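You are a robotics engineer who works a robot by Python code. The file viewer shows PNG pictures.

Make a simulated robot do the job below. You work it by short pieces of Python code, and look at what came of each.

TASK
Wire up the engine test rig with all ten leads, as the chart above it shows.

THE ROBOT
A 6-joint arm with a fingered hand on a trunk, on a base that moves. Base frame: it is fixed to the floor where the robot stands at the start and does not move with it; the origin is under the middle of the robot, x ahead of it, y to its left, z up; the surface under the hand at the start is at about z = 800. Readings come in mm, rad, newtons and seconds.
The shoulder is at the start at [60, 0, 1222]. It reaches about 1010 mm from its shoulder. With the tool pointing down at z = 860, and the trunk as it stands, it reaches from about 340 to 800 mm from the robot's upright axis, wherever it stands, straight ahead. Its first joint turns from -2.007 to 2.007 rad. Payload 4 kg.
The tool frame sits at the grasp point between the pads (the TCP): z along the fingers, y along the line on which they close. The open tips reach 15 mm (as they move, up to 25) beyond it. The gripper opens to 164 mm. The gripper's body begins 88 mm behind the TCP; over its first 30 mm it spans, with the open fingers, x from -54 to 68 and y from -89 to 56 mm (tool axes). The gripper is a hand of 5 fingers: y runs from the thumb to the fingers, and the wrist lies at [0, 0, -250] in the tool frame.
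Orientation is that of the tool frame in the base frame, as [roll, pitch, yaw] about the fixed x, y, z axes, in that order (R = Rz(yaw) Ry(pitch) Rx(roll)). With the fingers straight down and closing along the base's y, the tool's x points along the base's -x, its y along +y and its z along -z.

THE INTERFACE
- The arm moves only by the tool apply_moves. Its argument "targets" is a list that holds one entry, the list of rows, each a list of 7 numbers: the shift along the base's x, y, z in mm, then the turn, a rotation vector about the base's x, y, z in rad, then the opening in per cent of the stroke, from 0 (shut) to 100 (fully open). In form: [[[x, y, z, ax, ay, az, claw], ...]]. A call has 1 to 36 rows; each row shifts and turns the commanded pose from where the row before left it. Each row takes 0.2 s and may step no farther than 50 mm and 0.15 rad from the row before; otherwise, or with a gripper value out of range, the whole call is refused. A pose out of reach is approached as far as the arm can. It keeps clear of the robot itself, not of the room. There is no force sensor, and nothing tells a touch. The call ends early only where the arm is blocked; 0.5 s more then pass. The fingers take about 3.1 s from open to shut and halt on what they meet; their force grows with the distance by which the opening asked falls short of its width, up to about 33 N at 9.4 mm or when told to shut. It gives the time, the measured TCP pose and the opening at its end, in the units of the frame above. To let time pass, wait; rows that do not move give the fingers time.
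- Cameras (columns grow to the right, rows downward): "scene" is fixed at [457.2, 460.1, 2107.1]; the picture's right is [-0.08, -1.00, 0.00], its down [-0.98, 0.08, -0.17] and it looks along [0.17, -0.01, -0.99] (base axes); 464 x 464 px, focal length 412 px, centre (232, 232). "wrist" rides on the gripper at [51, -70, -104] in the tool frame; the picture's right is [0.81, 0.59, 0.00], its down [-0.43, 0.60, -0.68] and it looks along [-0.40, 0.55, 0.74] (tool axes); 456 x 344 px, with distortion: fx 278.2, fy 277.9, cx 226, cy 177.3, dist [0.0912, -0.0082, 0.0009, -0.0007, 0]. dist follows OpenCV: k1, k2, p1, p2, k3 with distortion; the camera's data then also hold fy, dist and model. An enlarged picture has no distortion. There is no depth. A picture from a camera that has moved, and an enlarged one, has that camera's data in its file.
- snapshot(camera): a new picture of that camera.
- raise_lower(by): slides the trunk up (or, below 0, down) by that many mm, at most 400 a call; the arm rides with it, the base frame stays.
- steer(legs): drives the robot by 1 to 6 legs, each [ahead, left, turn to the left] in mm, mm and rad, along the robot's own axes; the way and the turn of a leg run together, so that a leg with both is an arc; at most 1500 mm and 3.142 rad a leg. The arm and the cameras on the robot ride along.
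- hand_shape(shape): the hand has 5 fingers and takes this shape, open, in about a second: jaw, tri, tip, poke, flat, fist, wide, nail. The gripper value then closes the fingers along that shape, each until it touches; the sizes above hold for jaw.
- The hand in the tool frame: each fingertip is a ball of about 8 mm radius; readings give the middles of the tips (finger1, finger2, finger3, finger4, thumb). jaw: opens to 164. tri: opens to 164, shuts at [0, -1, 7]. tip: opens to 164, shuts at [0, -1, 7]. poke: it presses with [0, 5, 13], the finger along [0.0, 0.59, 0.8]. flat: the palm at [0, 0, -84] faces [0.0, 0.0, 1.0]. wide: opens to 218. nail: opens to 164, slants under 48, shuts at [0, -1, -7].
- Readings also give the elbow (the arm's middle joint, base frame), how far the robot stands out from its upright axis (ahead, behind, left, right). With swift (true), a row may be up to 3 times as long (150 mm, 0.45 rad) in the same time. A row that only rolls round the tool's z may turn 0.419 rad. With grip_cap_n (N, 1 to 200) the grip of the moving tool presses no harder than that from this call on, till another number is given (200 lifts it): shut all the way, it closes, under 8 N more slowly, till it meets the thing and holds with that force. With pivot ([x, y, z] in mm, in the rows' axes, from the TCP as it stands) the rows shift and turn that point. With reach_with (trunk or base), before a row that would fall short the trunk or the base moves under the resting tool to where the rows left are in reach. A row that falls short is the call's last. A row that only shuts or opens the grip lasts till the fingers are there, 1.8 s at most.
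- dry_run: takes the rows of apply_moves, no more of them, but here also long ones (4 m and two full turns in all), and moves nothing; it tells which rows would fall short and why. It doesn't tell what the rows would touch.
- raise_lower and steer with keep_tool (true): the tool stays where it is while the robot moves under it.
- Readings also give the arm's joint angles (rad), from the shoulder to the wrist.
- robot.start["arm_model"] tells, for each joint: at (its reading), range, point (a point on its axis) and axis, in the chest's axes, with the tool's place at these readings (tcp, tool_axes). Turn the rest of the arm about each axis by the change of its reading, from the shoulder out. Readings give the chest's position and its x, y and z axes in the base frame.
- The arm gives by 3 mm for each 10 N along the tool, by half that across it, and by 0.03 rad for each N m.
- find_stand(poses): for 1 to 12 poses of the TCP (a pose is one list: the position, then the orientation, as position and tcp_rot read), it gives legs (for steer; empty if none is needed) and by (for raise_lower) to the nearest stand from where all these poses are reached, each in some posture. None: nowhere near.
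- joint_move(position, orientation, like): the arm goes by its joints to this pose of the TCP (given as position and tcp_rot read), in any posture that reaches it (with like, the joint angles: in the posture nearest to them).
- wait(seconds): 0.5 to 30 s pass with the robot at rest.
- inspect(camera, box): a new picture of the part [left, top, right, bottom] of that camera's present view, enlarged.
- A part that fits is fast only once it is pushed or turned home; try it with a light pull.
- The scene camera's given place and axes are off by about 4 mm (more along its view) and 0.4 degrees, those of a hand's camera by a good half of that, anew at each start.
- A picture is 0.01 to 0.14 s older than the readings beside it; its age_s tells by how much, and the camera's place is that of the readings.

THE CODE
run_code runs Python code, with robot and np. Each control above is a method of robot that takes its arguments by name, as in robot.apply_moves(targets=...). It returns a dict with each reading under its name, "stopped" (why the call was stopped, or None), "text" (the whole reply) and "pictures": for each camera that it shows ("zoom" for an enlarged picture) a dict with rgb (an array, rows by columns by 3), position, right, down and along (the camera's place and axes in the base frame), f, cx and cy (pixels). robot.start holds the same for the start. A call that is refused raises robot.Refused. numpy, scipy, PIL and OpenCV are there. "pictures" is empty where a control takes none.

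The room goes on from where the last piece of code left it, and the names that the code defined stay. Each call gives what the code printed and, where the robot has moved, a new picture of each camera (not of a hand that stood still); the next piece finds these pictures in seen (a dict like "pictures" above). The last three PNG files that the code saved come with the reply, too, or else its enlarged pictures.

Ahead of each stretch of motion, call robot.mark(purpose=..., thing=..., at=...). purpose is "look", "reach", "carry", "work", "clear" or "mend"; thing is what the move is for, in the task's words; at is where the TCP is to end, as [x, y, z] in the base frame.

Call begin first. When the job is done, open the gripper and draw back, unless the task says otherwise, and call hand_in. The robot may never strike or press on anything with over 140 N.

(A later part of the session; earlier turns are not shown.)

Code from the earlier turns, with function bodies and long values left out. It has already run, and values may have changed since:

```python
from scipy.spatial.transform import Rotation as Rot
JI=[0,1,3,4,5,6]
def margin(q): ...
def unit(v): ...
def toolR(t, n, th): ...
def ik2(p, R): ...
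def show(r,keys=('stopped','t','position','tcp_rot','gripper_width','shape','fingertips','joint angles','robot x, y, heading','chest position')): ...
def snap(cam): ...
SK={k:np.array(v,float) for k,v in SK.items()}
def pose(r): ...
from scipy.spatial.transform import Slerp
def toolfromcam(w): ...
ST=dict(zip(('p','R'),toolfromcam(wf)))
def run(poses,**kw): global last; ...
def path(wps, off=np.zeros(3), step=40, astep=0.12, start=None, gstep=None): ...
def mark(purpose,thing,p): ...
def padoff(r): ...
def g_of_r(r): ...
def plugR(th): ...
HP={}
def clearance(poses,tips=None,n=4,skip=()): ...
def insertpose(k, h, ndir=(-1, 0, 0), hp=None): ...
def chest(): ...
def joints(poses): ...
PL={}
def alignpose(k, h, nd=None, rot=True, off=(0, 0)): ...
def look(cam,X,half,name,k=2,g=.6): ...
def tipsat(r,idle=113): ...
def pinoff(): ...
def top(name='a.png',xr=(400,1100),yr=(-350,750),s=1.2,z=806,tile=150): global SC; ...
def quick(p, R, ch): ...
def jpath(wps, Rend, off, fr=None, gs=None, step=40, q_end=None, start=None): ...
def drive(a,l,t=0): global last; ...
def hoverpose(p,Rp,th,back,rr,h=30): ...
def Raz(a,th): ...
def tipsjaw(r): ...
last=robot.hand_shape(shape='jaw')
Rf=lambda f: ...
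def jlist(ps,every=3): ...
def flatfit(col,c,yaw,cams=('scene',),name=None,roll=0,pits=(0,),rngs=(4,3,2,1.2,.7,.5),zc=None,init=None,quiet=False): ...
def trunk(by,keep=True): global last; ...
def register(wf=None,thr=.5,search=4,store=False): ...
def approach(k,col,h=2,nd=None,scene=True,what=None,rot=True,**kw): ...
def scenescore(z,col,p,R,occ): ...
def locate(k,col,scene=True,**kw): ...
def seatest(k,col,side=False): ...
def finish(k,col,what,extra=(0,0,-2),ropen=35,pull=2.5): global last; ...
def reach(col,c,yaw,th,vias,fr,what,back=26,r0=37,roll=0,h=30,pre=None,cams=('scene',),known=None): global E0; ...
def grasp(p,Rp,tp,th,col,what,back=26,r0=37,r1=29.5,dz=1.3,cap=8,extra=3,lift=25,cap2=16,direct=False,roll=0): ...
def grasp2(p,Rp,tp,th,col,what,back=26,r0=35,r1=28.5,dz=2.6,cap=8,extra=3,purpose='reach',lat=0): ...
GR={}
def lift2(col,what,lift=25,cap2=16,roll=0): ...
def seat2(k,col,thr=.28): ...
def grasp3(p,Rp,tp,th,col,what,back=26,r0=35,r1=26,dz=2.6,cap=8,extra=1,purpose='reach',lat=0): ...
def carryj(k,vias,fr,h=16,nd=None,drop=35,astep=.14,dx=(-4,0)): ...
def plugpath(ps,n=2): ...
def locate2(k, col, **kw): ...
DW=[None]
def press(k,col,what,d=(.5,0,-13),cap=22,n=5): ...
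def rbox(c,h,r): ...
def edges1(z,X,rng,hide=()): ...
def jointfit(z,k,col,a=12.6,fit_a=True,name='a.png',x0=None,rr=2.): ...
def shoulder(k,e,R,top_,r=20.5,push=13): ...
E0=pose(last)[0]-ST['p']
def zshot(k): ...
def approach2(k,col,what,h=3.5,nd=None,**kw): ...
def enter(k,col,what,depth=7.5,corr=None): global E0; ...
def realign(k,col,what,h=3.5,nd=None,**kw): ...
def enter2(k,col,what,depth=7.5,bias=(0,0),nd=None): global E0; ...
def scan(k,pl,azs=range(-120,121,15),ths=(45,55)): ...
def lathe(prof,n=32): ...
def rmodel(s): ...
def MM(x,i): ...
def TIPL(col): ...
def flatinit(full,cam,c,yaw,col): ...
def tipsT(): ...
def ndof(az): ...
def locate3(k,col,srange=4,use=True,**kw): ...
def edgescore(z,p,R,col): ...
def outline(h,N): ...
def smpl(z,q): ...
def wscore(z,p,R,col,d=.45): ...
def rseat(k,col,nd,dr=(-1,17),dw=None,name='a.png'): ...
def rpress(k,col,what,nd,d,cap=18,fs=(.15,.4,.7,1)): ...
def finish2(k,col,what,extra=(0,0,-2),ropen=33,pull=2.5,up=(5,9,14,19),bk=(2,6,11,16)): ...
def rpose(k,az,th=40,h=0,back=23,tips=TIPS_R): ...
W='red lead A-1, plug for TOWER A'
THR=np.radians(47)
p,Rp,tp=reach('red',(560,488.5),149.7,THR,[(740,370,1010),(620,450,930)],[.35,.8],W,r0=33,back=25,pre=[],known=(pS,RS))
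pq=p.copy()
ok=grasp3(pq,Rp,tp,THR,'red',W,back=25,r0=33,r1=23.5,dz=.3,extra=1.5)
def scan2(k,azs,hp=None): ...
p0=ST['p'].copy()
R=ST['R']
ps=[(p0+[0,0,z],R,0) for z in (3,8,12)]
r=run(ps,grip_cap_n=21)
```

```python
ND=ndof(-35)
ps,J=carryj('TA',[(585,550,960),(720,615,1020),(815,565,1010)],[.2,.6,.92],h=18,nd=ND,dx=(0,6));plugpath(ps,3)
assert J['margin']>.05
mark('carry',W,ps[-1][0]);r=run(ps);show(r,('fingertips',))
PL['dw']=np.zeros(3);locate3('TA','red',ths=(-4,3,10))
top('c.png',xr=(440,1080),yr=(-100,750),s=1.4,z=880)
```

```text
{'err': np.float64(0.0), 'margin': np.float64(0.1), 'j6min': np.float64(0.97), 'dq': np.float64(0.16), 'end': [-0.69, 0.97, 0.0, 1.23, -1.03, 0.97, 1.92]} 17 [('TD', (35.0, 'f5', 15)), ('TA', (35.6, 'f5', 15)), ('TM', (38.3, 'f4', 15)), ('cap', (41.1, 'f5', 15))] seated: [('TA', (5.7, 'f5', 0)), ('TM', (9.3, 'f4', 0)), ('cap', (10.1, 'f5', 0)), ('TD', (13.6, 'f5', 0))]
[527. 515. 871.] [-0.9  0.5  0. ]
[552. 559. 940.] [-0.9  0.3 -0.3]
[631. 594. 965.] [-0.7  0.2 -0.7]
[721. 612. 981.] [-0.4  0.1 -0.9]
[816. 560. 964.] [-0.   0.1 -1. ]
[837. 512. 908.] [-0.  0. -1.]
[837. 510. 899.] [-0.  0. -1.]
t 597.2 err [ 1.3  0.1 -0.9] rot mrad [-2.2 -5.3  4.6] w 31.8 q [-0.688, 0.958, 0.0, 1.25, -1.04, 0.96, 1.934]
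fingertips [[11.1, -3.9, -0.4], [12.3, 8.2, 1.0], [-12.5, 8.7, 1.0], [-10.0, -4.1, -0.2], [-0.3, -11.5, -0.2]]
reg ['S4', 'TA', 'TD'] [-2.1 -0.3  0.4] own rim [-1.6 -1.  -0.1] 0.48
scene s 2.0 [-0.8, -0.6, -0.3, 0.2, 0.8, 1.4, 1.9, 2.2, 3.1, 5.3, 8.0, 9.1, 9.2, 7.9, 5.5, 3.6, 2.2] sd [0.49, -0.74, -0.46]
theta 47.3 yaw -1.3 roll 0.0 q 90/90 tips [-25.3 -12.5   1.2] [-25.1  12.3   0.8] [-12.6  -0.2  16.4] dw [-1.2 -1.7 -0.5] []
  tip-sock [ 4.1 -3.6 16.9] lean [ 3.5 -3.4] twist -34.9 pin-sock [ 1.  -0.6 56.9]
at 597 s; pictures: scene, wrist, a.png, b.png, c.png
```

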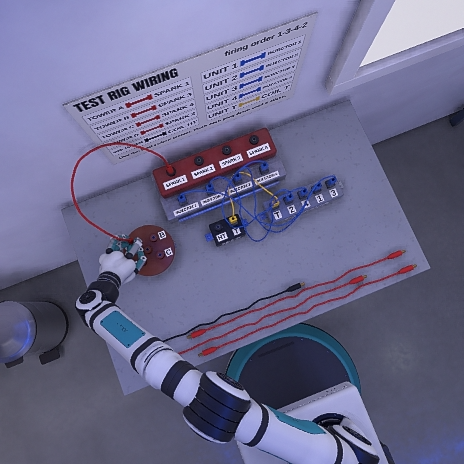

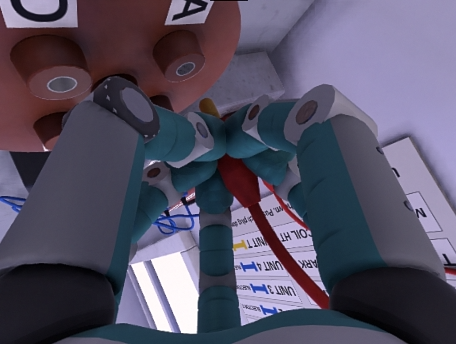

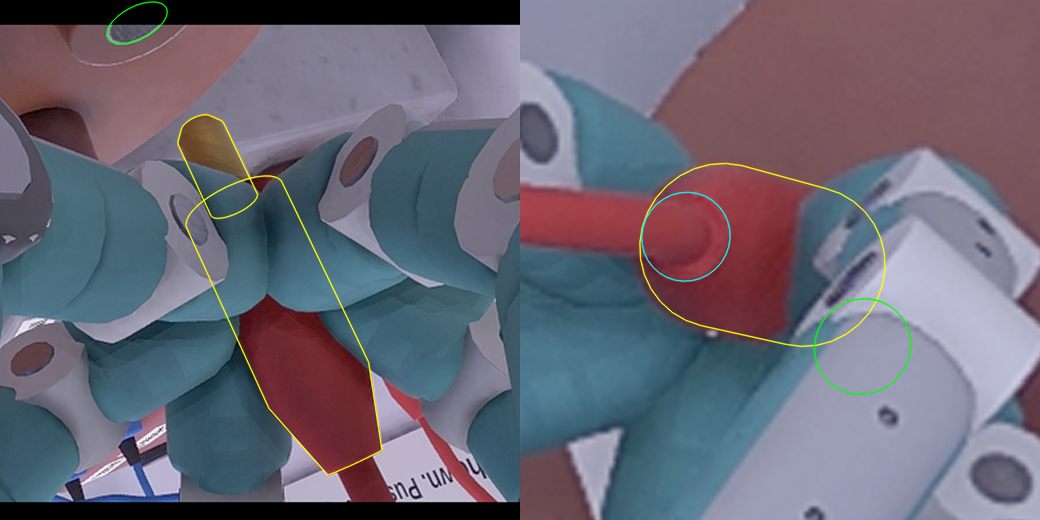

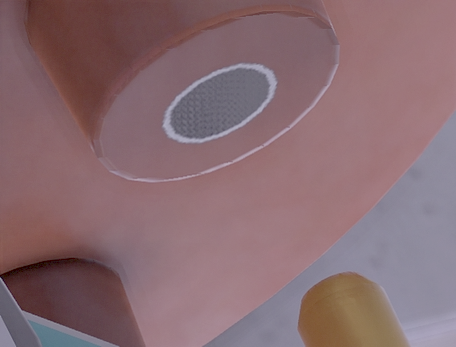

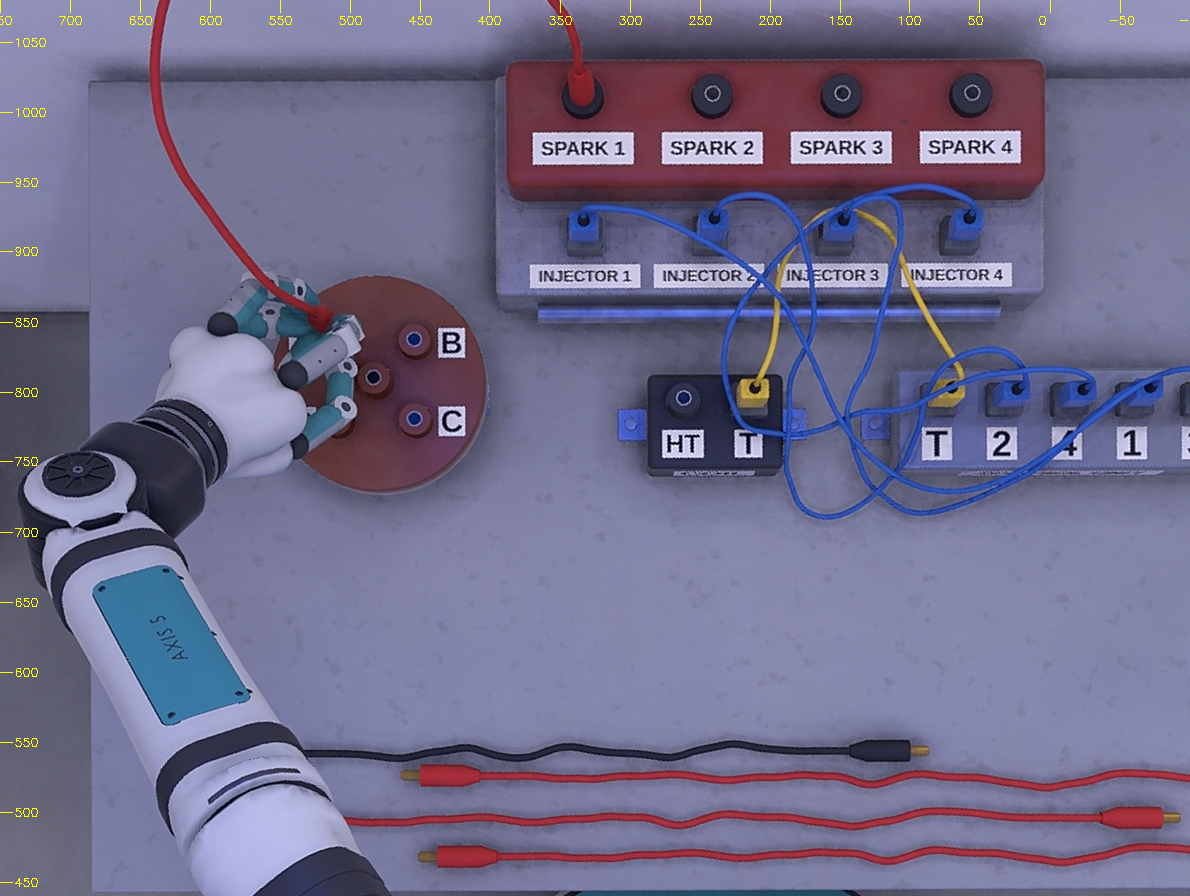

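```python
def approach3(k,col,what,nd,h=3.5,up=5,**kw):
    p1,R1=alignpose(k,h,nd);g=ST['g'];o=HP['p']+HP['R'][:,0]*TIPL(col)
    ps=path(([(p1+R1@o+[0,0,up],R1,g,7)] if up else [])+[(p1+R1@o,R1,g,4)],off=o,astep=.07);J=joints(ps);print(J,clearance(ps));assert J['margin']>.02
    mark('carry',what,p1);r=run(ps);show(r,('fingertips',));locate3(k,col,**kw)
approach3('TA','red',W,ND,ths=(0,4))
```

```text
{'err': np.float64(0.0), 'margin': np.float64(0.46), 'j6min': np.float64(0.92), 'dq': np.float64(0.06), 'end': [-0.67, 0.97, 0.0, 1.23, -0.93, 0.92, 1.86]} [('TA', (24.9, 'f5', 3)), ('TD', (27.4, 'f5', 3)), ('TM', (27.6, 'f4', 3)), ('cap', (33.1, 'f5', 3))]
t 598.6 err [ 1.  -1.2 -0.9] rot mrad [-2.3 -5.9  6.4] w 31.8 q [-0.668, 0.962, 0.0, 1.237, -0.946, 0.916, 1.869]
fingertips [[11.1, -3.9, -0.4], [12.3, 8.2, 1.0], [-12.5, 8.7, 1.0], [-10.0, -4.1, -0.2], [-0.3, -11.5, -0.2]]
reg ['TA'] [ 0.6 -0.   0.8] own rim [ 0.6 -0.   0.7] 0.49
scene s 0.0 [-0.1, 0.4, 1.0, 1.5, 2.0, 3.3, 5.4, 7.6, 7.7, 7.3, 4.9, 2.8, 1.6, 0.9, 0.7, 0.7, 0.9] sd [0.5, -0.74, -0.44]
theta 47.3 yaw -1.2 roll 0.0 q 82/82 tips [-25.3 -12.5   1.2] [-25.1  12.3   0.8] [-12.5  -0.2  16.5] dw [ 0.6 -0.   0.8] []
  tip-sock [0.  0.4 3.4] lean [-0.1 -0.1] twist -34.9 pin-sock [-0.7  1.2 43.5]
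at 599 s; pictures: scene, wrist, a.png, b.png
```

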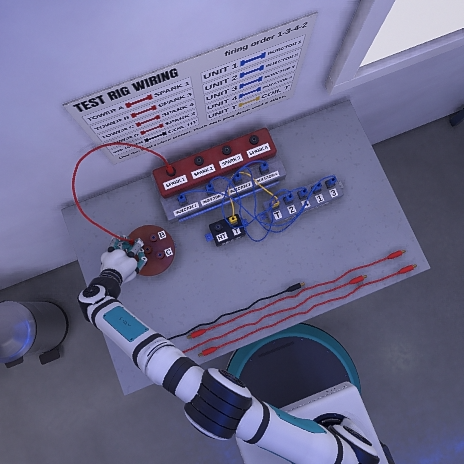

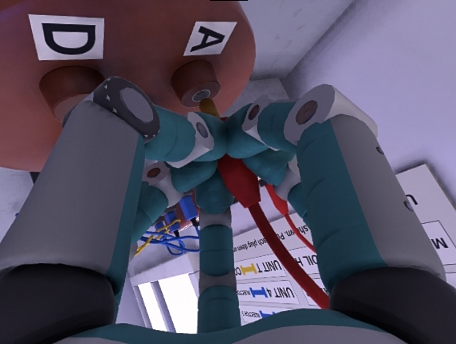

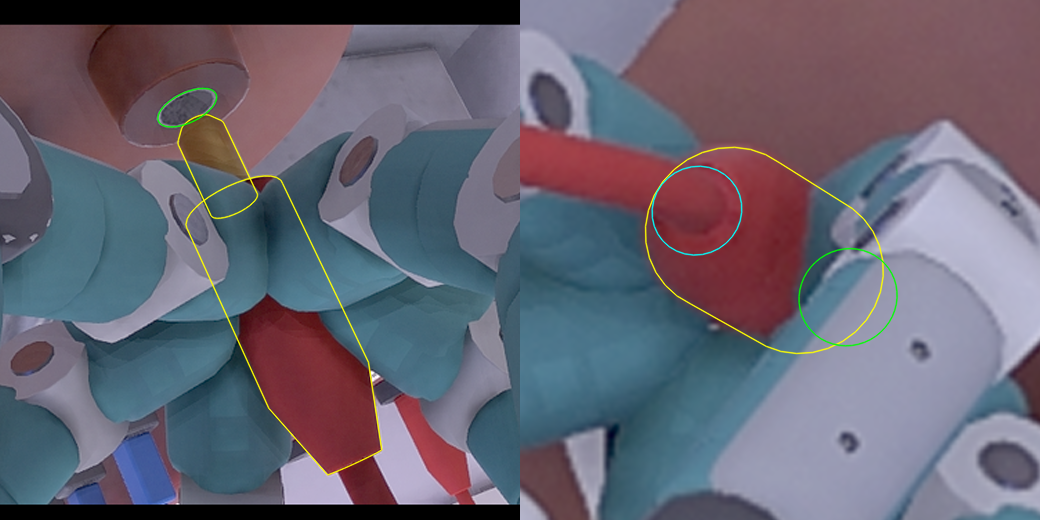

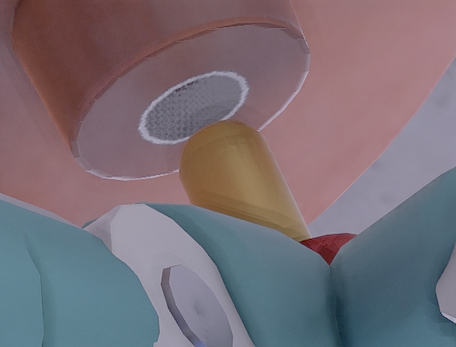

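```python
def renter(k,col,what,nd,depth=10.5,bias=(0,0),cap=None):
    global E0
    E0=pose(last)[0]-ST['p'];h=(PL['tip']-SK[k])[2];p1,R1=alignpose(k,0,nd,off=bias);L=TIPL(col);o=HP['p']+HP['R'][:,0]*L
    t1=p1+R1@o;t0=ST['p']+ST['R']@o;sl=Slerp([0,1],Rot.from_matrix([ST['R'],R1]));ps=[]
    rows=((.6,max(h*.7,2.3)),(1,max(h*.35,1.8))) if np.linalg.norm((t1-t0)[:2])>1 else ((1,h*.6),)
    for f,z in rows+((1,0),(1,-3),(1,-7),(1,-depth)):
        R=sl(f).as_matrix();t=t0+(t1-t0)*f;t[2]=t1[2]+z;ps.append((t-R@o,R,0))
    mark('work',what,ps[-1][0]);r=run(ps,**({'grip_cap_n':cap} if cap else {}));show(r,('fingertips',));print('gives',pose(r)[0]-ST['p']-E0)
    DW[0]=PL['dw'].copy();x=rseat(k,col,nd);look('wrist',SK[k]+[0,0,4],16,'b.png',1,.5);return x
x=renter('TA','red',W,ND)
```

```text
t 599.9 err [0.4 1.1 0.4] rot mrad [-5.8 -4.2  5.5] w 31.1 q [-0.67, 0.981, 0.0, 1.237, -0.958, 0.908, 1.892]
fingertips [[10.8, -3.8, 0.4], [12.3, 8.2, 1.0], [-12.5, 8.7, 1.0], [-10.0, -4.1, -0.2], [-0.3, -10.5, -1.4]]
gives [-0.6  2.2  1.3]
depth 8.6 of 15; top leans X -2.3 Y 1.4; mouth off [0.6 0. ] score w 14.1 s 8.8 tips [-24.9 -12.8   1.8] [-24.8  12.    1.4] [-14.5  -0.4  17.6]
at 602 s; pictures: scene, wrist, a.png, b.png
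```

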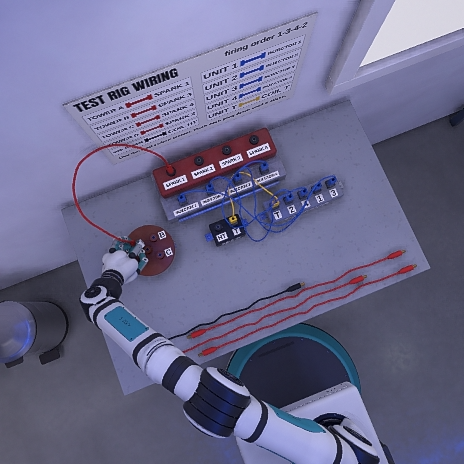

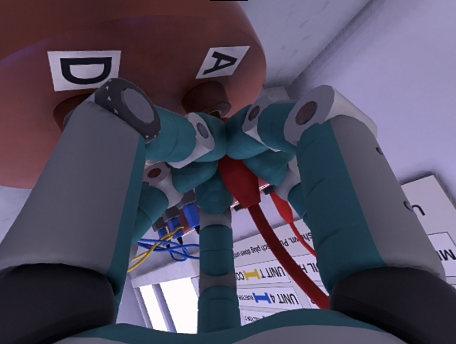

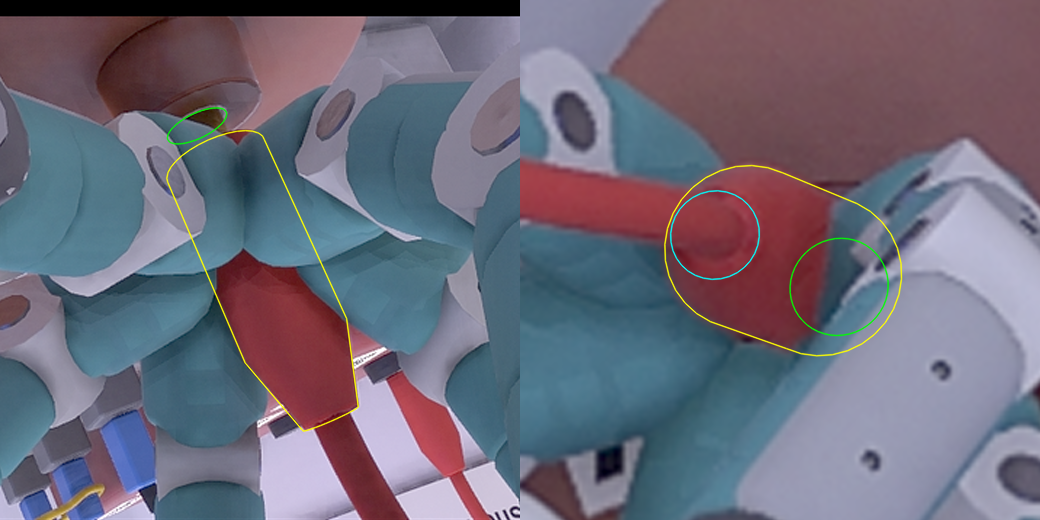

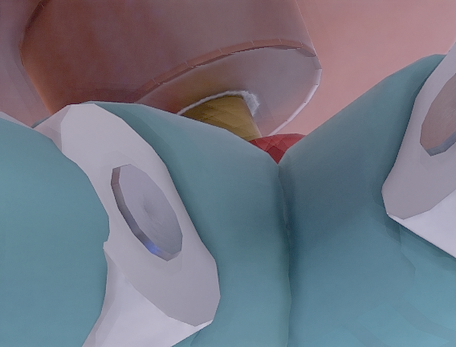

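```python
x=rpress('TA','red',W,ND,(1.3,-1,-14),cap=22,fs=(.12,.35,.6,.82,1))
```

```text
t 603.7 err [0.5 1.2 7.2] rot mrad [-6.9 -5.8  6.4] w 31.1 q [-0.67, 1.002, 0.0, 1.223, -0.965, 0.904, 1.899]
fingertips [[9.9, -2.9, -1.1], [12.3, 8.2, 1.0], [-12.5, 8.7, 1.0], [-11.1, -2.3, -0.3], [-0.3, -10.5, -1.4]]
gives [-0.5  2.4  8.1]
depth 14.1 of 15; top leans X -0.0 Y 0.0; mouth off [0.1 0.2] score w 12.9 s 9.0 tips [-24.3 -12.4   2.7] [-24.1  12.4   2.3] [-13.1  -0.1  18. ]
at 604 s; pictures: scene, wrist, a.png
```

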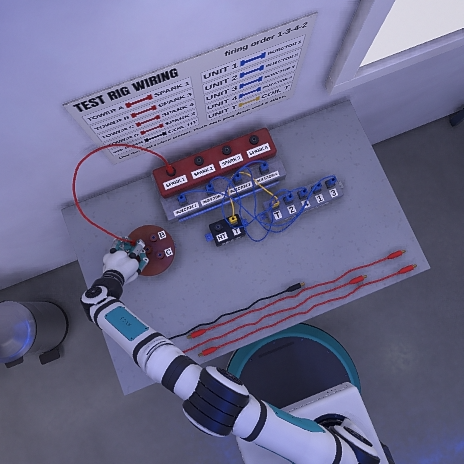

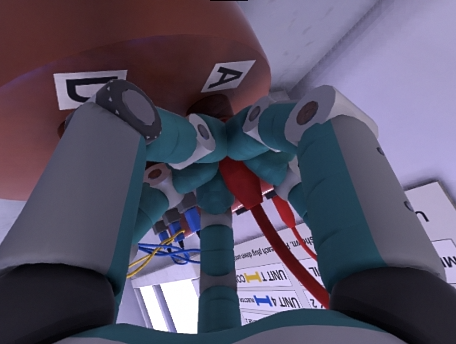

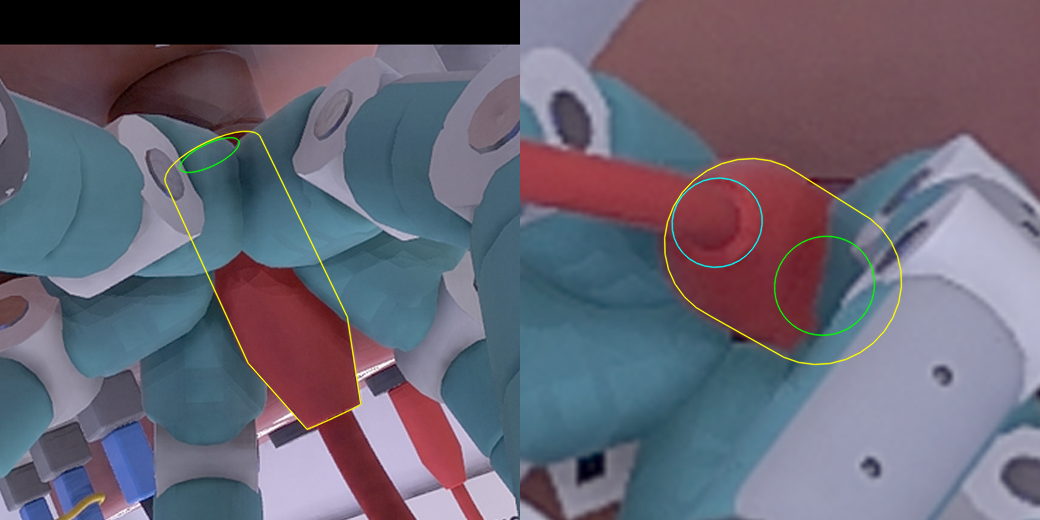

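```python
finish2('TA','red',W,extra=(0,0,-3),ropen=32,up=(7,12,18,23))
show(last,('fingertips',));x=rseat('TA','red',ND,dr=(10,18))
top('c.png',xr=(440,1100),yr=(-300,750),s=1.2,z=808)
```

```text
t 604.3 err [0.2 1.3 9.7] rot mrad [ -7.4 -11.6   4.3] w 31.1 q [-0.67, 1.005, 0.0, 1.223, -0.97, 0.902, 1.906]
gives [-0.8  2.5 10.6]
t 605.6 err [ 0.1 -1.  -2.5] rot mrad [-6.9 -2.2  4.5] w 31.4 q [-0.67, 0.99, 0.0, 1.234, -0.958, 0.904, 1.894]
pull gives [-0.9  0.2 -1.6]
t 607.1 err [ 0.2  0.9 -1.4] rot mrad [-5.5 -2.   7.5] w 48.2 q [-0.693, 0.944, 0.0, 1.265, -0.946, 0.927, 1.892]
fingertips [[29.9, -10.2, 6.2], [19.6, 26.0, 7.0], [-18.4, 26.7, 6.9], [-29.7, -10.8, 6.9], [0.3, -31.1, 6.4]]
depth 14.8 of 15; top leans X -0.2 Y 1.3; mouth off [0.8 0. ] score w 30.6 s 3.8 tips [-54.3 -19.2   0.8] [-53.5  18.8   0.4] [-16.   -1.3  43.8]
at 607 s; pictures: scene, wrist, b.png, a.png, c.png
```

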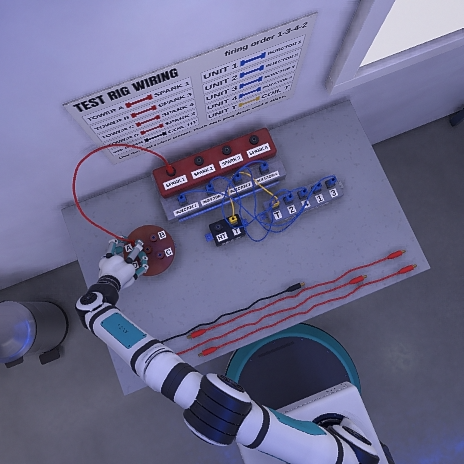

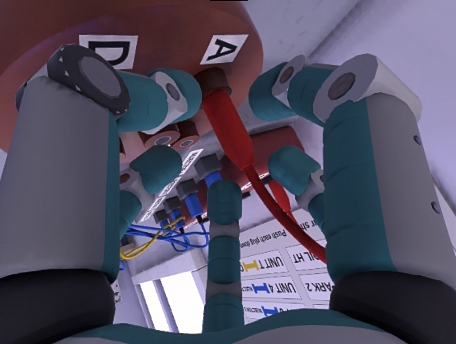

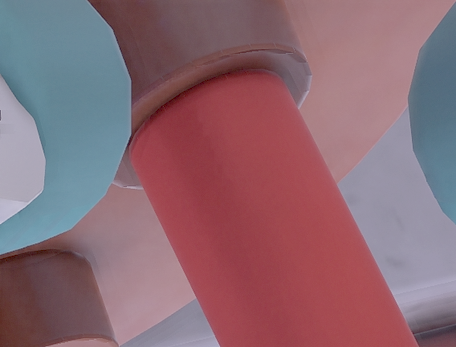

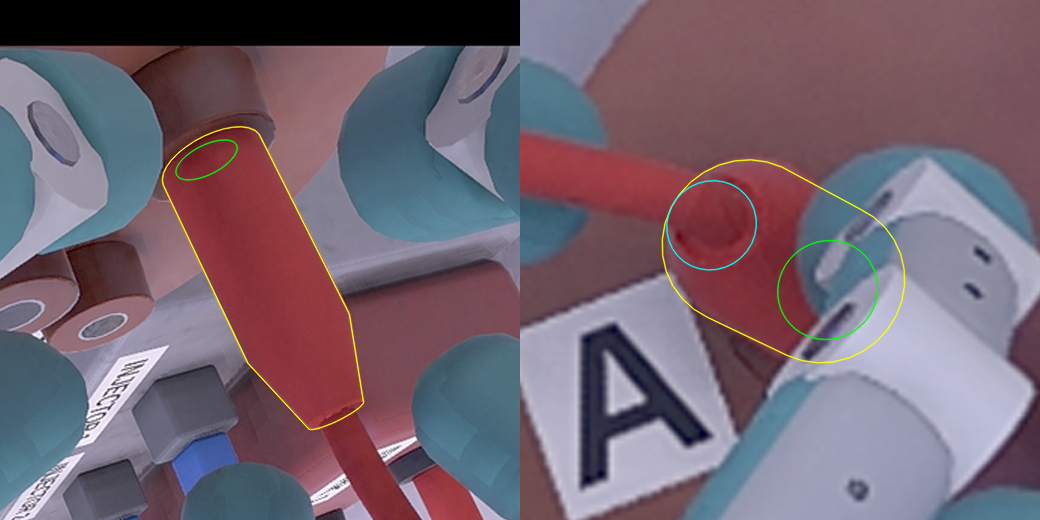

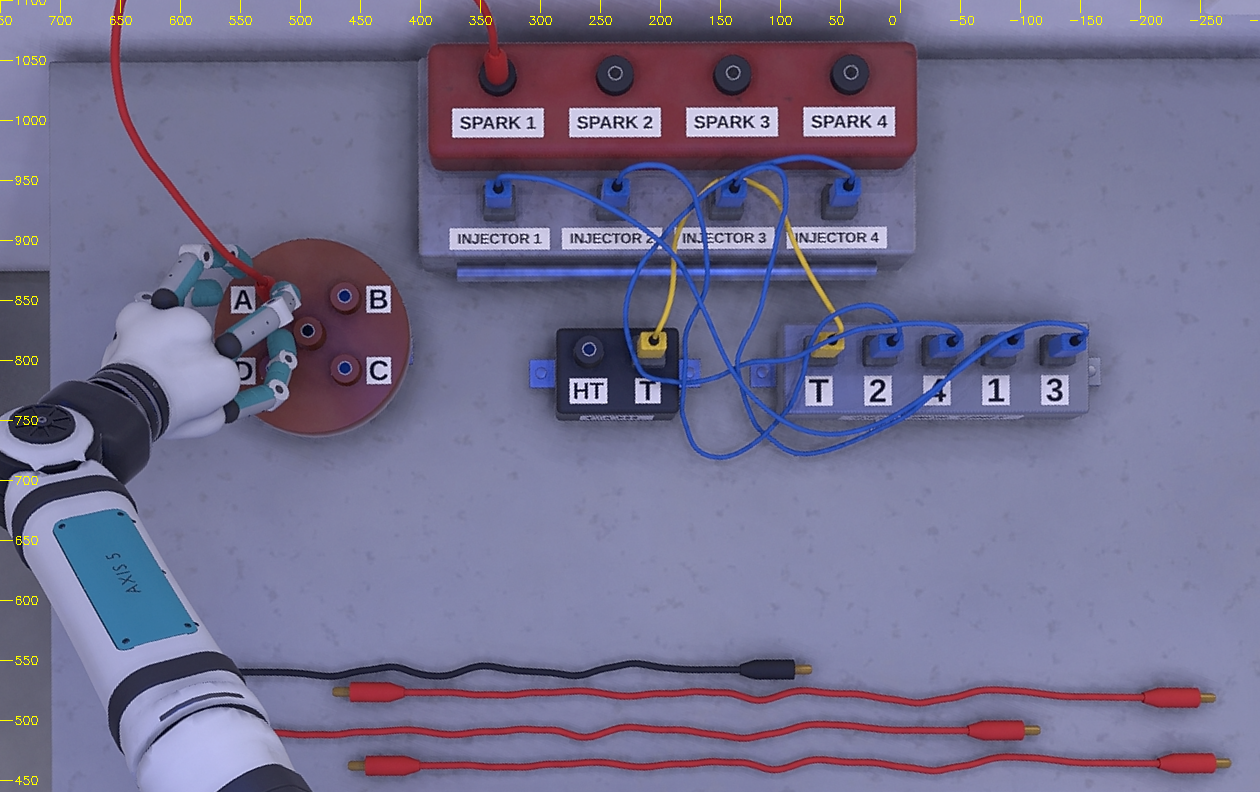

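```python
W='red lead B-3, plug for SPARK 3'
cur=ST['p']+ST['R']@padoff(32);b=-ST['R'][:,2]
p,Rp,tp=reach('red',(518.5,-231),-90,THR,[(700,470,1020),(600,150,1000),(530,-130,930)],[.15,.5,.85],W,r0=33,back=25,pre=[cur+b*55])
top('b.png',xr=(440,1150),yr=(-100,750),s=1.1,z=880)
```

```text
flat red [ 518.4 -247.2  808. ] yaw -90.4 pitch -0.3 roll -0.0 q 218 218
{'err': np.float64(0.0), 'margin': np.float64(0.05), 'j6min': np.float64(0.66), 'dq': np.float64(0.14), 'end': [0.62, 0.68, 0.0, 2.08, -1.8, 0.66, -0.52]} 29 [('table', (30.5, 'f2', 27)), ('plugTA', (32.4, 'f3', 0)), ('TD', (39.6, 'f5', 0)), ('cap', (43.3, 'f5', 0))] down: [('table', (0.5, 'f2', 0)), ('unit', (179.7, 'f4', 0)), ('U3', (219.3, 'f4', 0)), ('plugU3', (223.5, 'f4', 0))]
t 613.8 err [ 2.7 -1.1 -0.4] rot mrad [ 6.7  2.  -0.1] w 49.9 q [0.614, 0.672, 0.0, 2.079, -1.784, 0.654, -0.538]
flat red [ 518.6 -248.7  807.8] yaw -90.4 pitch 0.2 roll -0.0 q 165 165
at 614 s; pictures: scene, wrist, c.png, a.png, b.png
```

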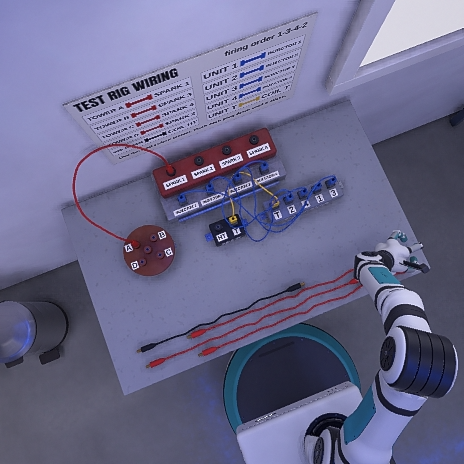

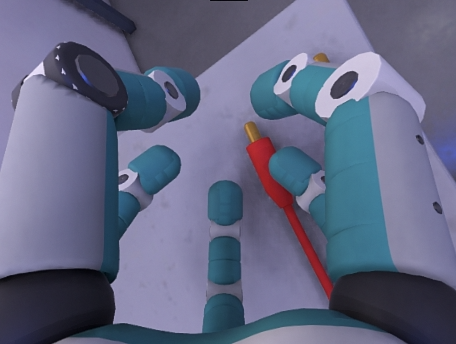

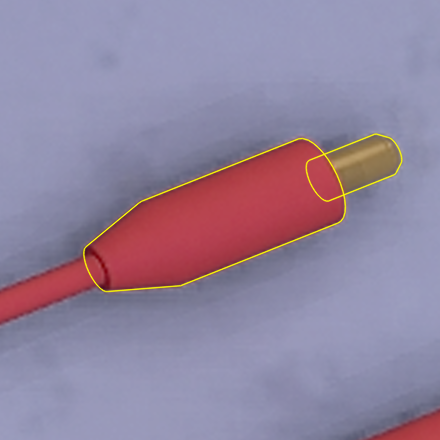

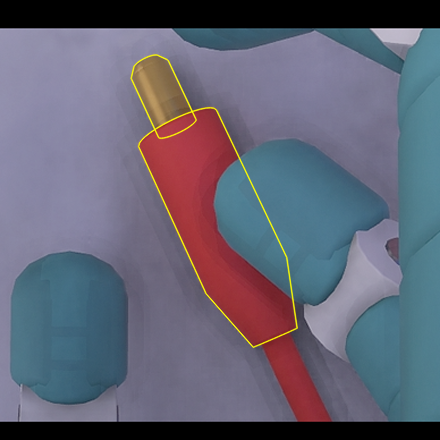

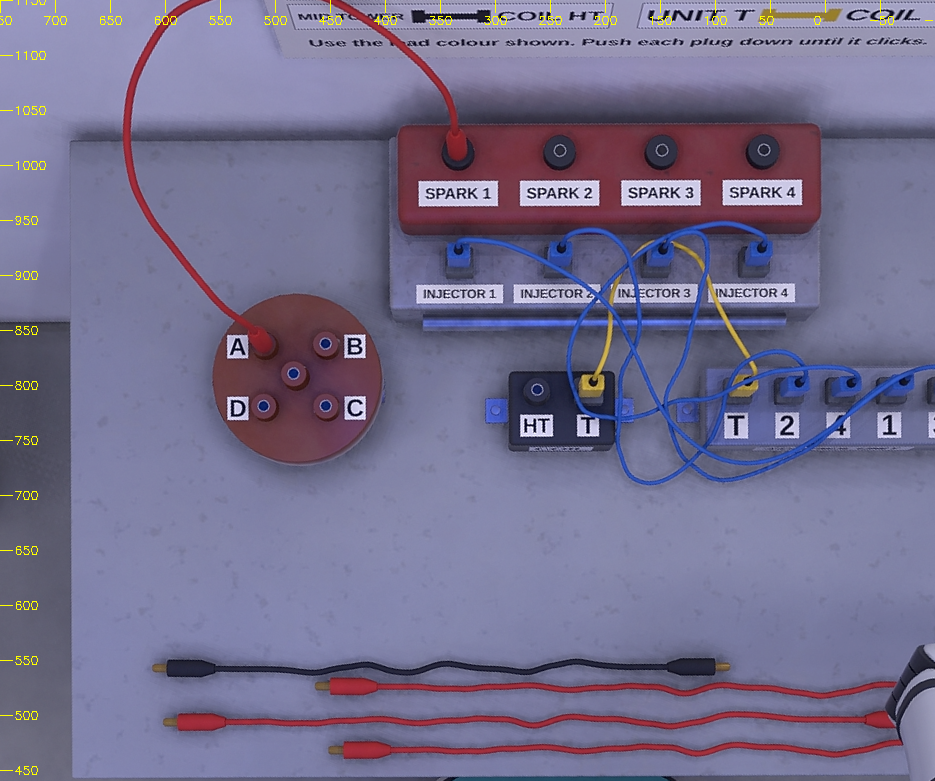

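```python
def down(p,Rp,tp,th,col,what,back=25,r0=33,dz=2.5):
    R=toolR(Rp[:,0]*[1,1,0],[0,0,1],th);e=ST['p']-tp;pin=p-Rp[:,0]*back+[0,0,dz]+e;g=g_of_r(r0)
    ps=path([(pin+[0,0,12],R,g,14),(pin,R,g,6)],off=padoff(r0))
    mark('reach',what,ps[-1][0]);r=run(ps)
    pit=-np.degrees(np.arcsin(Rp[2,0]))
    p2,R2=flatfit(col,p[:2]-20*Rp[:2,0],np.arctan2(Rp[1,0],Rp[0,0]),cams=('wrist',),name='b.png',pits=(pit,),zc=p[2],rngs=(3,2,1.2,.7,.5))
    F=tipsT();print('tips in plug frame',R2.T@(F[1]-p2),R2.T@(F[2]-p2),'tips z',F[1:3,2]);return p2,R2,F
def close(p2,R2,F,th,col,what,back=25,r0=33,r1=23.5,dz=.3,extra=1.5,cap=8):
    R=ST['R'];d=p2-R2[:,0]*back+[0,0,dz]-(F[1]+F[2])/2;print('correction',d);pin0=ST['p']+R@padoff(r0);ps=[]
    n=int(np.ceil((r0-r1)/2.6))
    for i in range(1,n+1):
        rr=r0+(r1-r0)*i/n;ps.append((pin0+d*min(1,i/1.5)-R@padoff(rr),R,g_of_r(rr)))
    a=ps[-1][0];ps+=[(a-[0,0,extra*.5],R,g_of_r(r1-2)),(a-[0,0,extra],R,0),(a-[0,0,extra],R,0)]
    mark('reach',what,ps[-1][0]);r=run(ps,grip_cap_n=cap);show(r,('fingertips',))
    HP['col']=col;GR.update(a=a,R=R,th=th,back=back)
    ft=np.array(r['fingertips']);ok=ft[4,2]<5.5 and max(ft[1,1],ft[2,1])<19
    print('squeeze on:',ok);return ok
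p2,R2,F=down(p,Rp,tp,THR,'red',W)
```

```text
t 615.1 err [ 2.9 -0.2 -1. ] rot mrad [5.7 4.  0.5] w 49.9 q [0.618, 0.742, 0.0, 2.065, -1.857, 0.667, -0.45]
flat red [ 517.3 -250.1  808.3] yaw -90.4 pitch 0.4 roll 0.0 q 206 208
tips in plug frame [-25.7 -18.7   1.1] [-26.3  18.5   1.9] tips z [809.6 810.4]
at 615 s; pictures: scene, wrist, b.png
```

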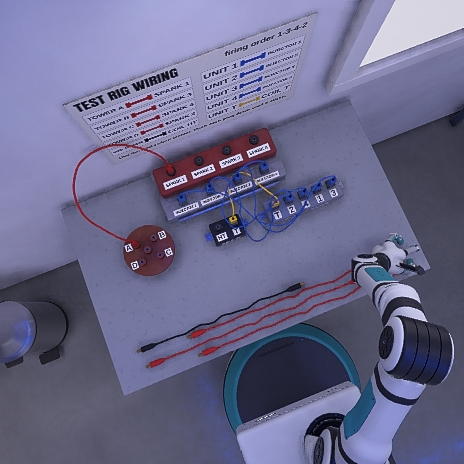

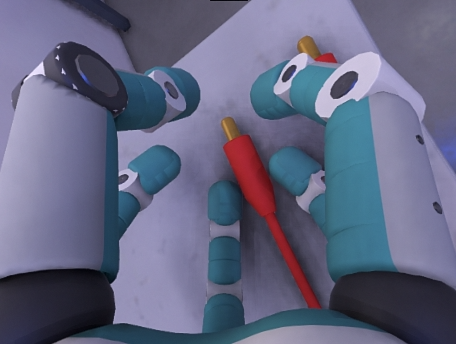

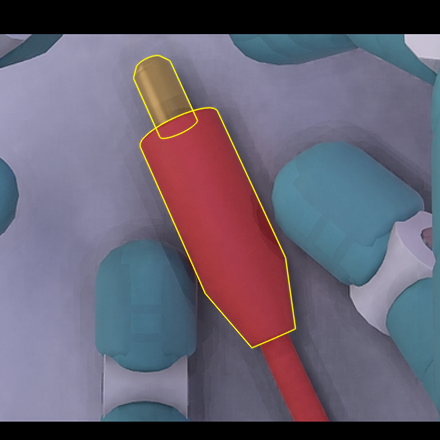

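```python
def lift3(col,what,lift=32,cap2=19):
    a,R,th,back=GR['a'],GR['R'],GR['th'],GR['back']
    ps=[(a+[0,0,lift*f],R,0) for f in (.04,.22,.55,.85,1)];mark('carry',what,ps[-1][0]);r=run(ps,grip_cap_n=cap2);show(r,('fingertips',))
    R0=plugR(th);locate(None,col,init=(pinoff()+R0[:,0]*back-2*R0[:,2],R0),scene=False,ths=(-8,-3,3,9));print(PL['p'])
ok=close(p2,R2,F,THR,'red',W,back=26,dz=.8)
if ok: lift3('red',W,cap2=16)
else: look('wrist',p-Rp[:,0]*16,45,'a.png',1,.6)
```

```text
correction [ 0.1 -0.  -0.7]
t 626.4 err [ 0.9  0.2 -0.8] rot mrad [6.7 2.  0.5] w 33.0 q [0.609, 0.757, 0.0, 2.07, -1.871, 0.675, -0.419]
fingertips [[13.7, -5.0, 2.3], [14.2, 14.0, 3.9], [-13.9, 11.0, 4.0], [-12.1, -3.8, 2.2], [0.0, -19.4, 2.9]]
squeeze on: True
t 627.8 err [ 1.4  0.6 -0. ] rot mrad [6.7 1.  0.5] w 33.0 q [0.607, 0.665, 0.0, 2.103, -1.798, 0.66, -0.513]
fingertips [[11.5, -3.8, 0.1], [13.9, 9.9, 1.3], [-13.2, 8.0, 1.9], [-9.8, -4.5, 0.4], [0.5, -13.8, 0.2]]
theta 43.7 yaw 0.7 roll 0.0 q 86/86 tips [-27.  -13.6   1.8] [-25.5  13.5   2.6] [-10.7  -0.   18.9] dw [-0.  0.  0.] []
[ 515.3 -249.9  852.3]
at 628 s; pictures: scene, wrist, a.png
```

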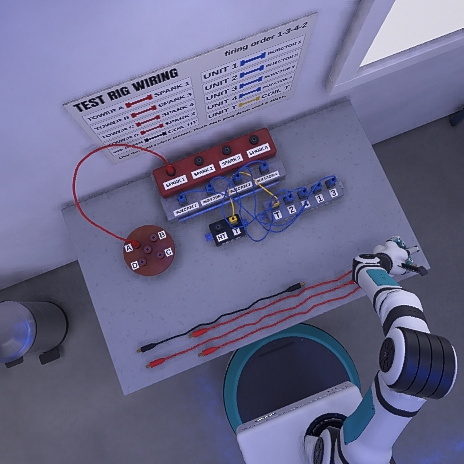

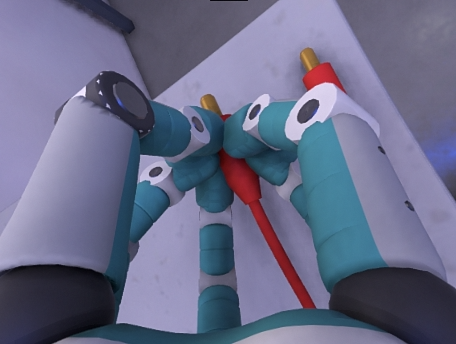

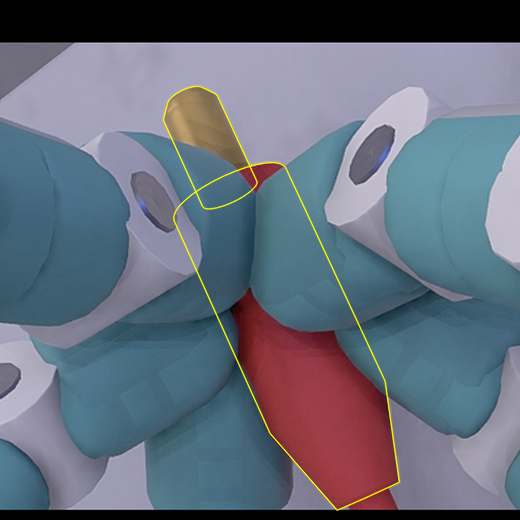

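```python
ND=ndof(-20)
ps,J=carryj('S3',[(555,-160,935),(690,0,1060),(870,135,1085)],[.12,.5,.9],h=20,nd=ND,dx=(-6,2));plugpath(ps,4)
assert J['margin']>.1 and J['j6min']>.2
mark('carry',W,ps[-1][0]);r=run(ps,grip_cap_n=20);show(r,('fingertips',))
PL['dw']=np.zeros(3);locate3('S3','red',ths=(-4,3,10))
top('c.png',xr=(440,1100),yr=(-100,700),s=1.4,z=880)
```

```text
{'err': np.float64(0.0), 'margin': np.float64(0.32), 'j6min': np.float64(0.35), 'dq': np.float64(0.16), 'end': [-0.04, 0.89, 0.0, 1.26, -0.92, 0.35, 1.14]} 23 [('plugI3', (32.7, 'f5', 21)), ('S3', (37.6, 'f5', 21)), ('cover', (40.9, 'f5', 21)), ('wall', (41.1, 'f2', 21))] seated: [('S3', (5.5, 'f5', 0)), ('cover', (7.9, 'f5', 0)), ('plugI3', (12.1, 'f5', 0)), ('plugI2', (20.7, 'cam', 0))]
[ 521. -255.  868.] [-0.  -1.   0.1]
[ 583. -159.  961.] [-0.2 -1.  -0.1]
[ 662.  -59. 1023.] [-0.2 -0.9 -0.4]
[ 761.   35. 1039.] [-0.2 -0.6 -0.8]
[ 874.  125. 1039.] [-0.1 -0.2 -1. ]
[995. 154. 964.] [ 0.  0. -1.]
[1000.  153.  937.] [ 0.  0. -1.]
t 634.0 err [ 2.5 -1.3 -0.9] rot mrad [-4.3 -5.4  7. ] w 21.5 q [-0.031, 0.88, 0.0, 1.276, -0.934, 0.339, 1.154]
fingertips [[9.8, -3.5, 1.6], [13.9, 6.2, 3.5], [-13.4, 7.0, 4.8], [-8.8, -4.0, 2.1], [-0.5, -9.8, 1.7]]
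reg ['S3'] [-0.3 -0.6  0.2] own rim [-0.4 -0.6  0.2] 0.63
scene s 0.5 [2.2, 2.9, 3.7, 4.4, 5.3, 6.2, 7.4, 9.0, 10.5, 11.2, 11.0, 9.9, 8.7, 7.4, 5.6, 4.5, 3.8] sd [0.67, -0.57, -0.48]
theta 53.5 yaw -1.0 roll -0.0 q 87/87 tips [-25.9 -13.5   2.9] [-24.9  13.8   1.5] [-17.6   0.8  16.9] dw [ 0.  -0.8 -0. ] []
  tip-sock [ 8.4 -5.1 17.7] lean [ 8.8 -5. ] twist -19.6 pin-sock [ 0.1 -0.9 57. ]
at 639 s; pictures: scene, wrist, a.png, b.png, c.png
```

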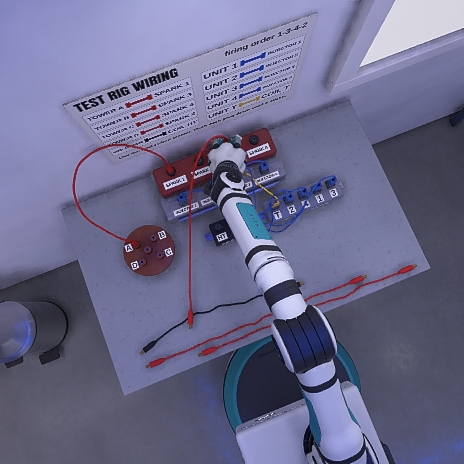

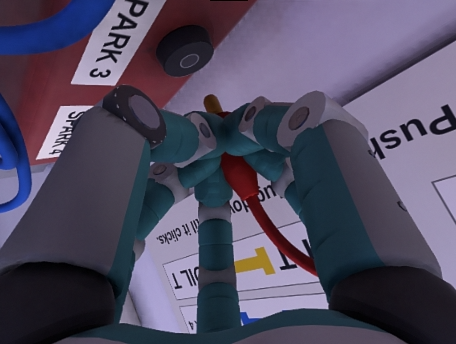

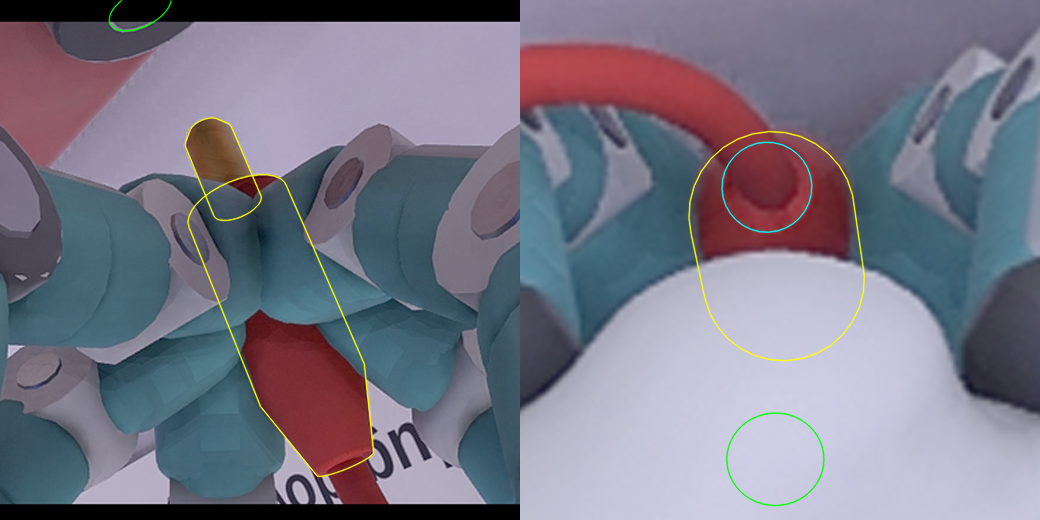

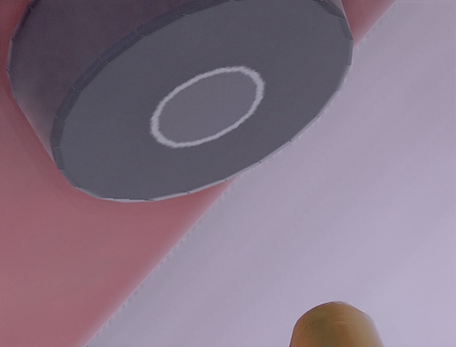

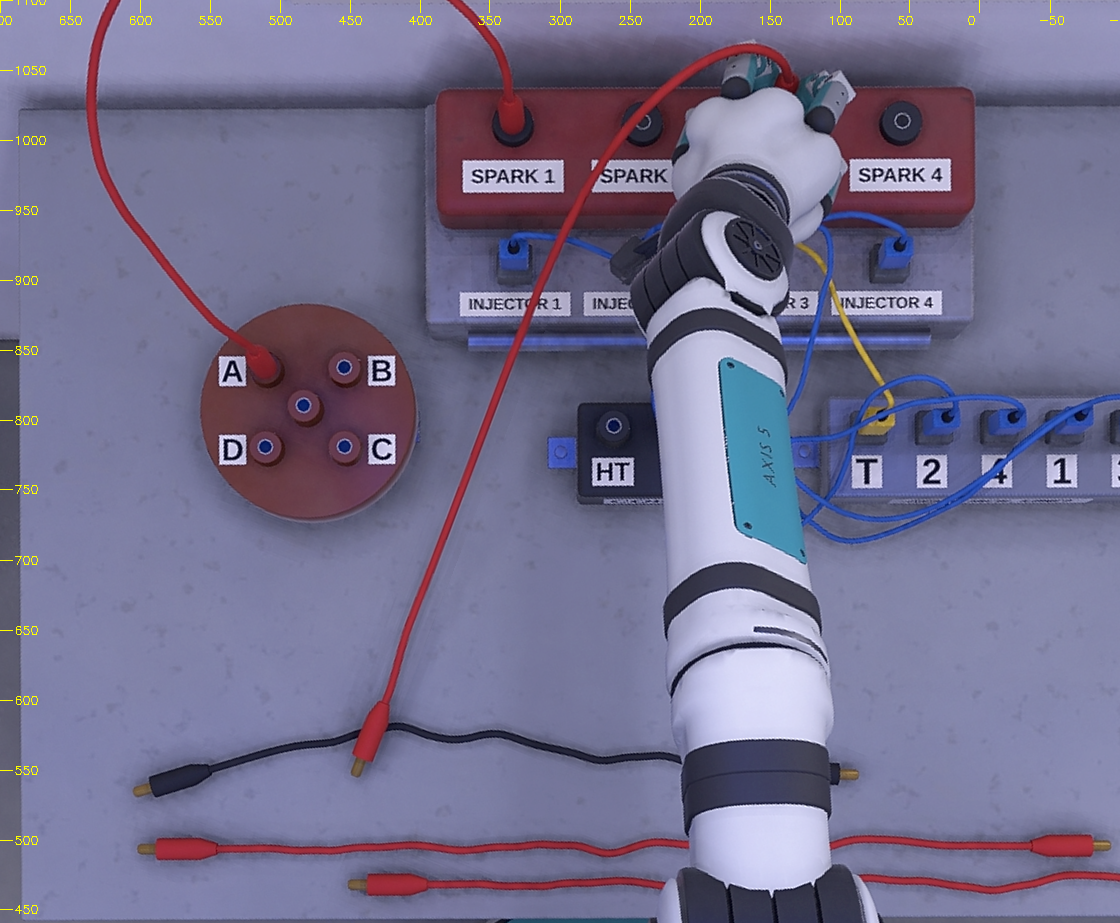

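```python
approach3('S3','red',W,ND,ths=(0,4))
```

```text
{'err': np.float64(0.0), 'margin': np.float64(0.9), 'j6min': np.float64(0.37), 'dq': np.float64(0.21), 'end': [-0.01, 0.94, 0.0, 1.12, -0.4, 0.51, 0.66]} [('S3', (29.2, 'f5', 4)), ('plugI3', (34.8, 'f5', 4)), ('cover', (37.2, 'f5', 4)), ('wall', (38.4, 'f2', 2))]
t 640.4 err [ 0.7 -0.5 -1.3] rot mrad [-1.1 -9.6  2.2] w 21.3 q [-0.01, 0.934, 0.0, 1.133, -0.415, 0.494, 0.668]
fingertips [[9.8, -3.5, 1.6], [13.9, 6.2, 3.5], [-13.4, 7.0, 4.8], [-8.8, -4.0, 2.1], [-0.5, -9.8, 1.7]]
reg ['S3'] [0.8 0.8 0.1] own rim [0.9 0.8 0.2] 0.43
scene s -4.0 [0.1, 0.1, 0.1, 0.1, 0.1, 0.1, 0.1, 0.1, 0.0, 0.0, 0.0, 0.0, 0.0, 0.0, 0.0, -0.0, -0.0] sd [0.65, -0.55, -0.53]
theta 53.9 yaw -1.0 roll 0.0 q 84/85 tips [-26.  -13.6   3. ] [-24.9  13.7   1.6] [-17.7   0.6  17. ] dw [0.8 0.8 0.1] []
  tip-sock [-0.7 -0.4  3.2] lean [ 0.5 -0.2] twist -20.4 pin-sock [-3.2  0.5 43.6]
at 643 s; pictures: scene, wrist, a.png, b.png
```

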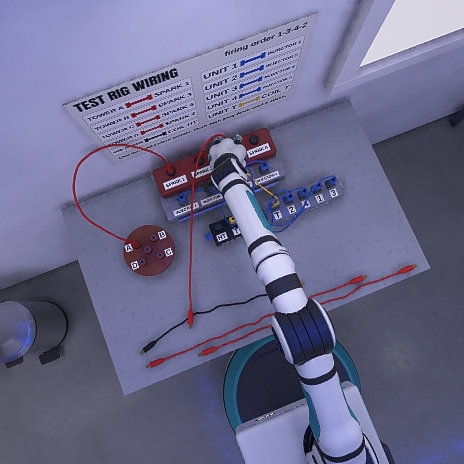

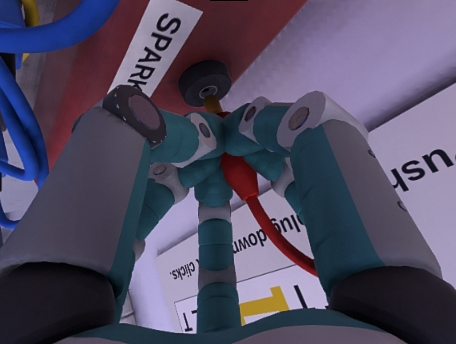

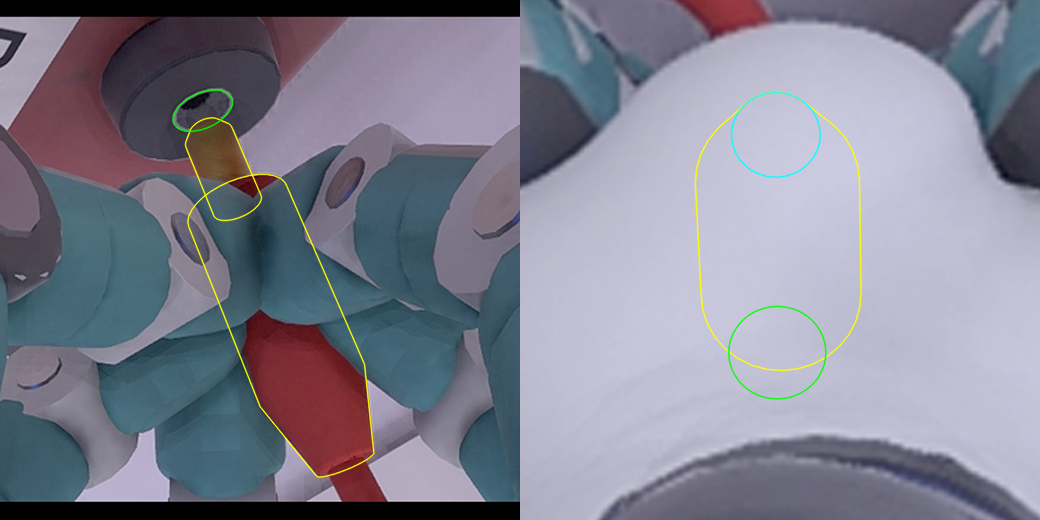

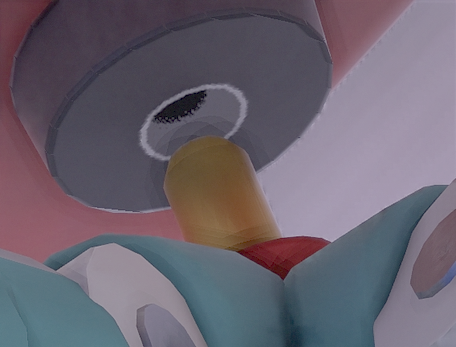

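```python
HPk=dict(HP);x=renter('S3','red',W,ND,bias=(-.3,.25))
def inhand(k,hp):
    tp,tR=toolfromcam(snap('wrist'));tp=tp+DW[0];R=tR@hp['R'];p=tp+tR@hp['p'];print('by grip: tip-sock',p+15*R[:,0]-SK[k],'top leans',-np.degrees(np.arcsin(R[:2,0])))
inhand('S3',HPk)
```

```text
t 644.1 err [ 0.9 -0.7  0.9] rot mrad [ -6.1 -10.    5.1] w 21.0 q [-0.01, 0.953, 0.0, 1.124, -0.41, 0.487, 0.656]
fingertips [[9.8, -3.5, 1.6], [13.9, 6.2, 3.5], [-13.4, 7.0, 4.8], [-9.4, -4.6, 3.1], [-0.5, -9.8, 1.7]]
gives [ 0.2 -0.1  2.2]
depth 9.1 of 15; top leans X -0.3 Y 2.8; mouth off [0.3 0.3] score w 15.1 s 0.0 tips [-27.1 -13.7   3.3] [-24.8  13.5   1.8] [-18.5   0.2  17.4]
by grip: tip-sock [-0.2  2.1 -8.7] top leans [-0.  0.]
at 647 s; pictures: scene, wrist, a.png, b.png
```

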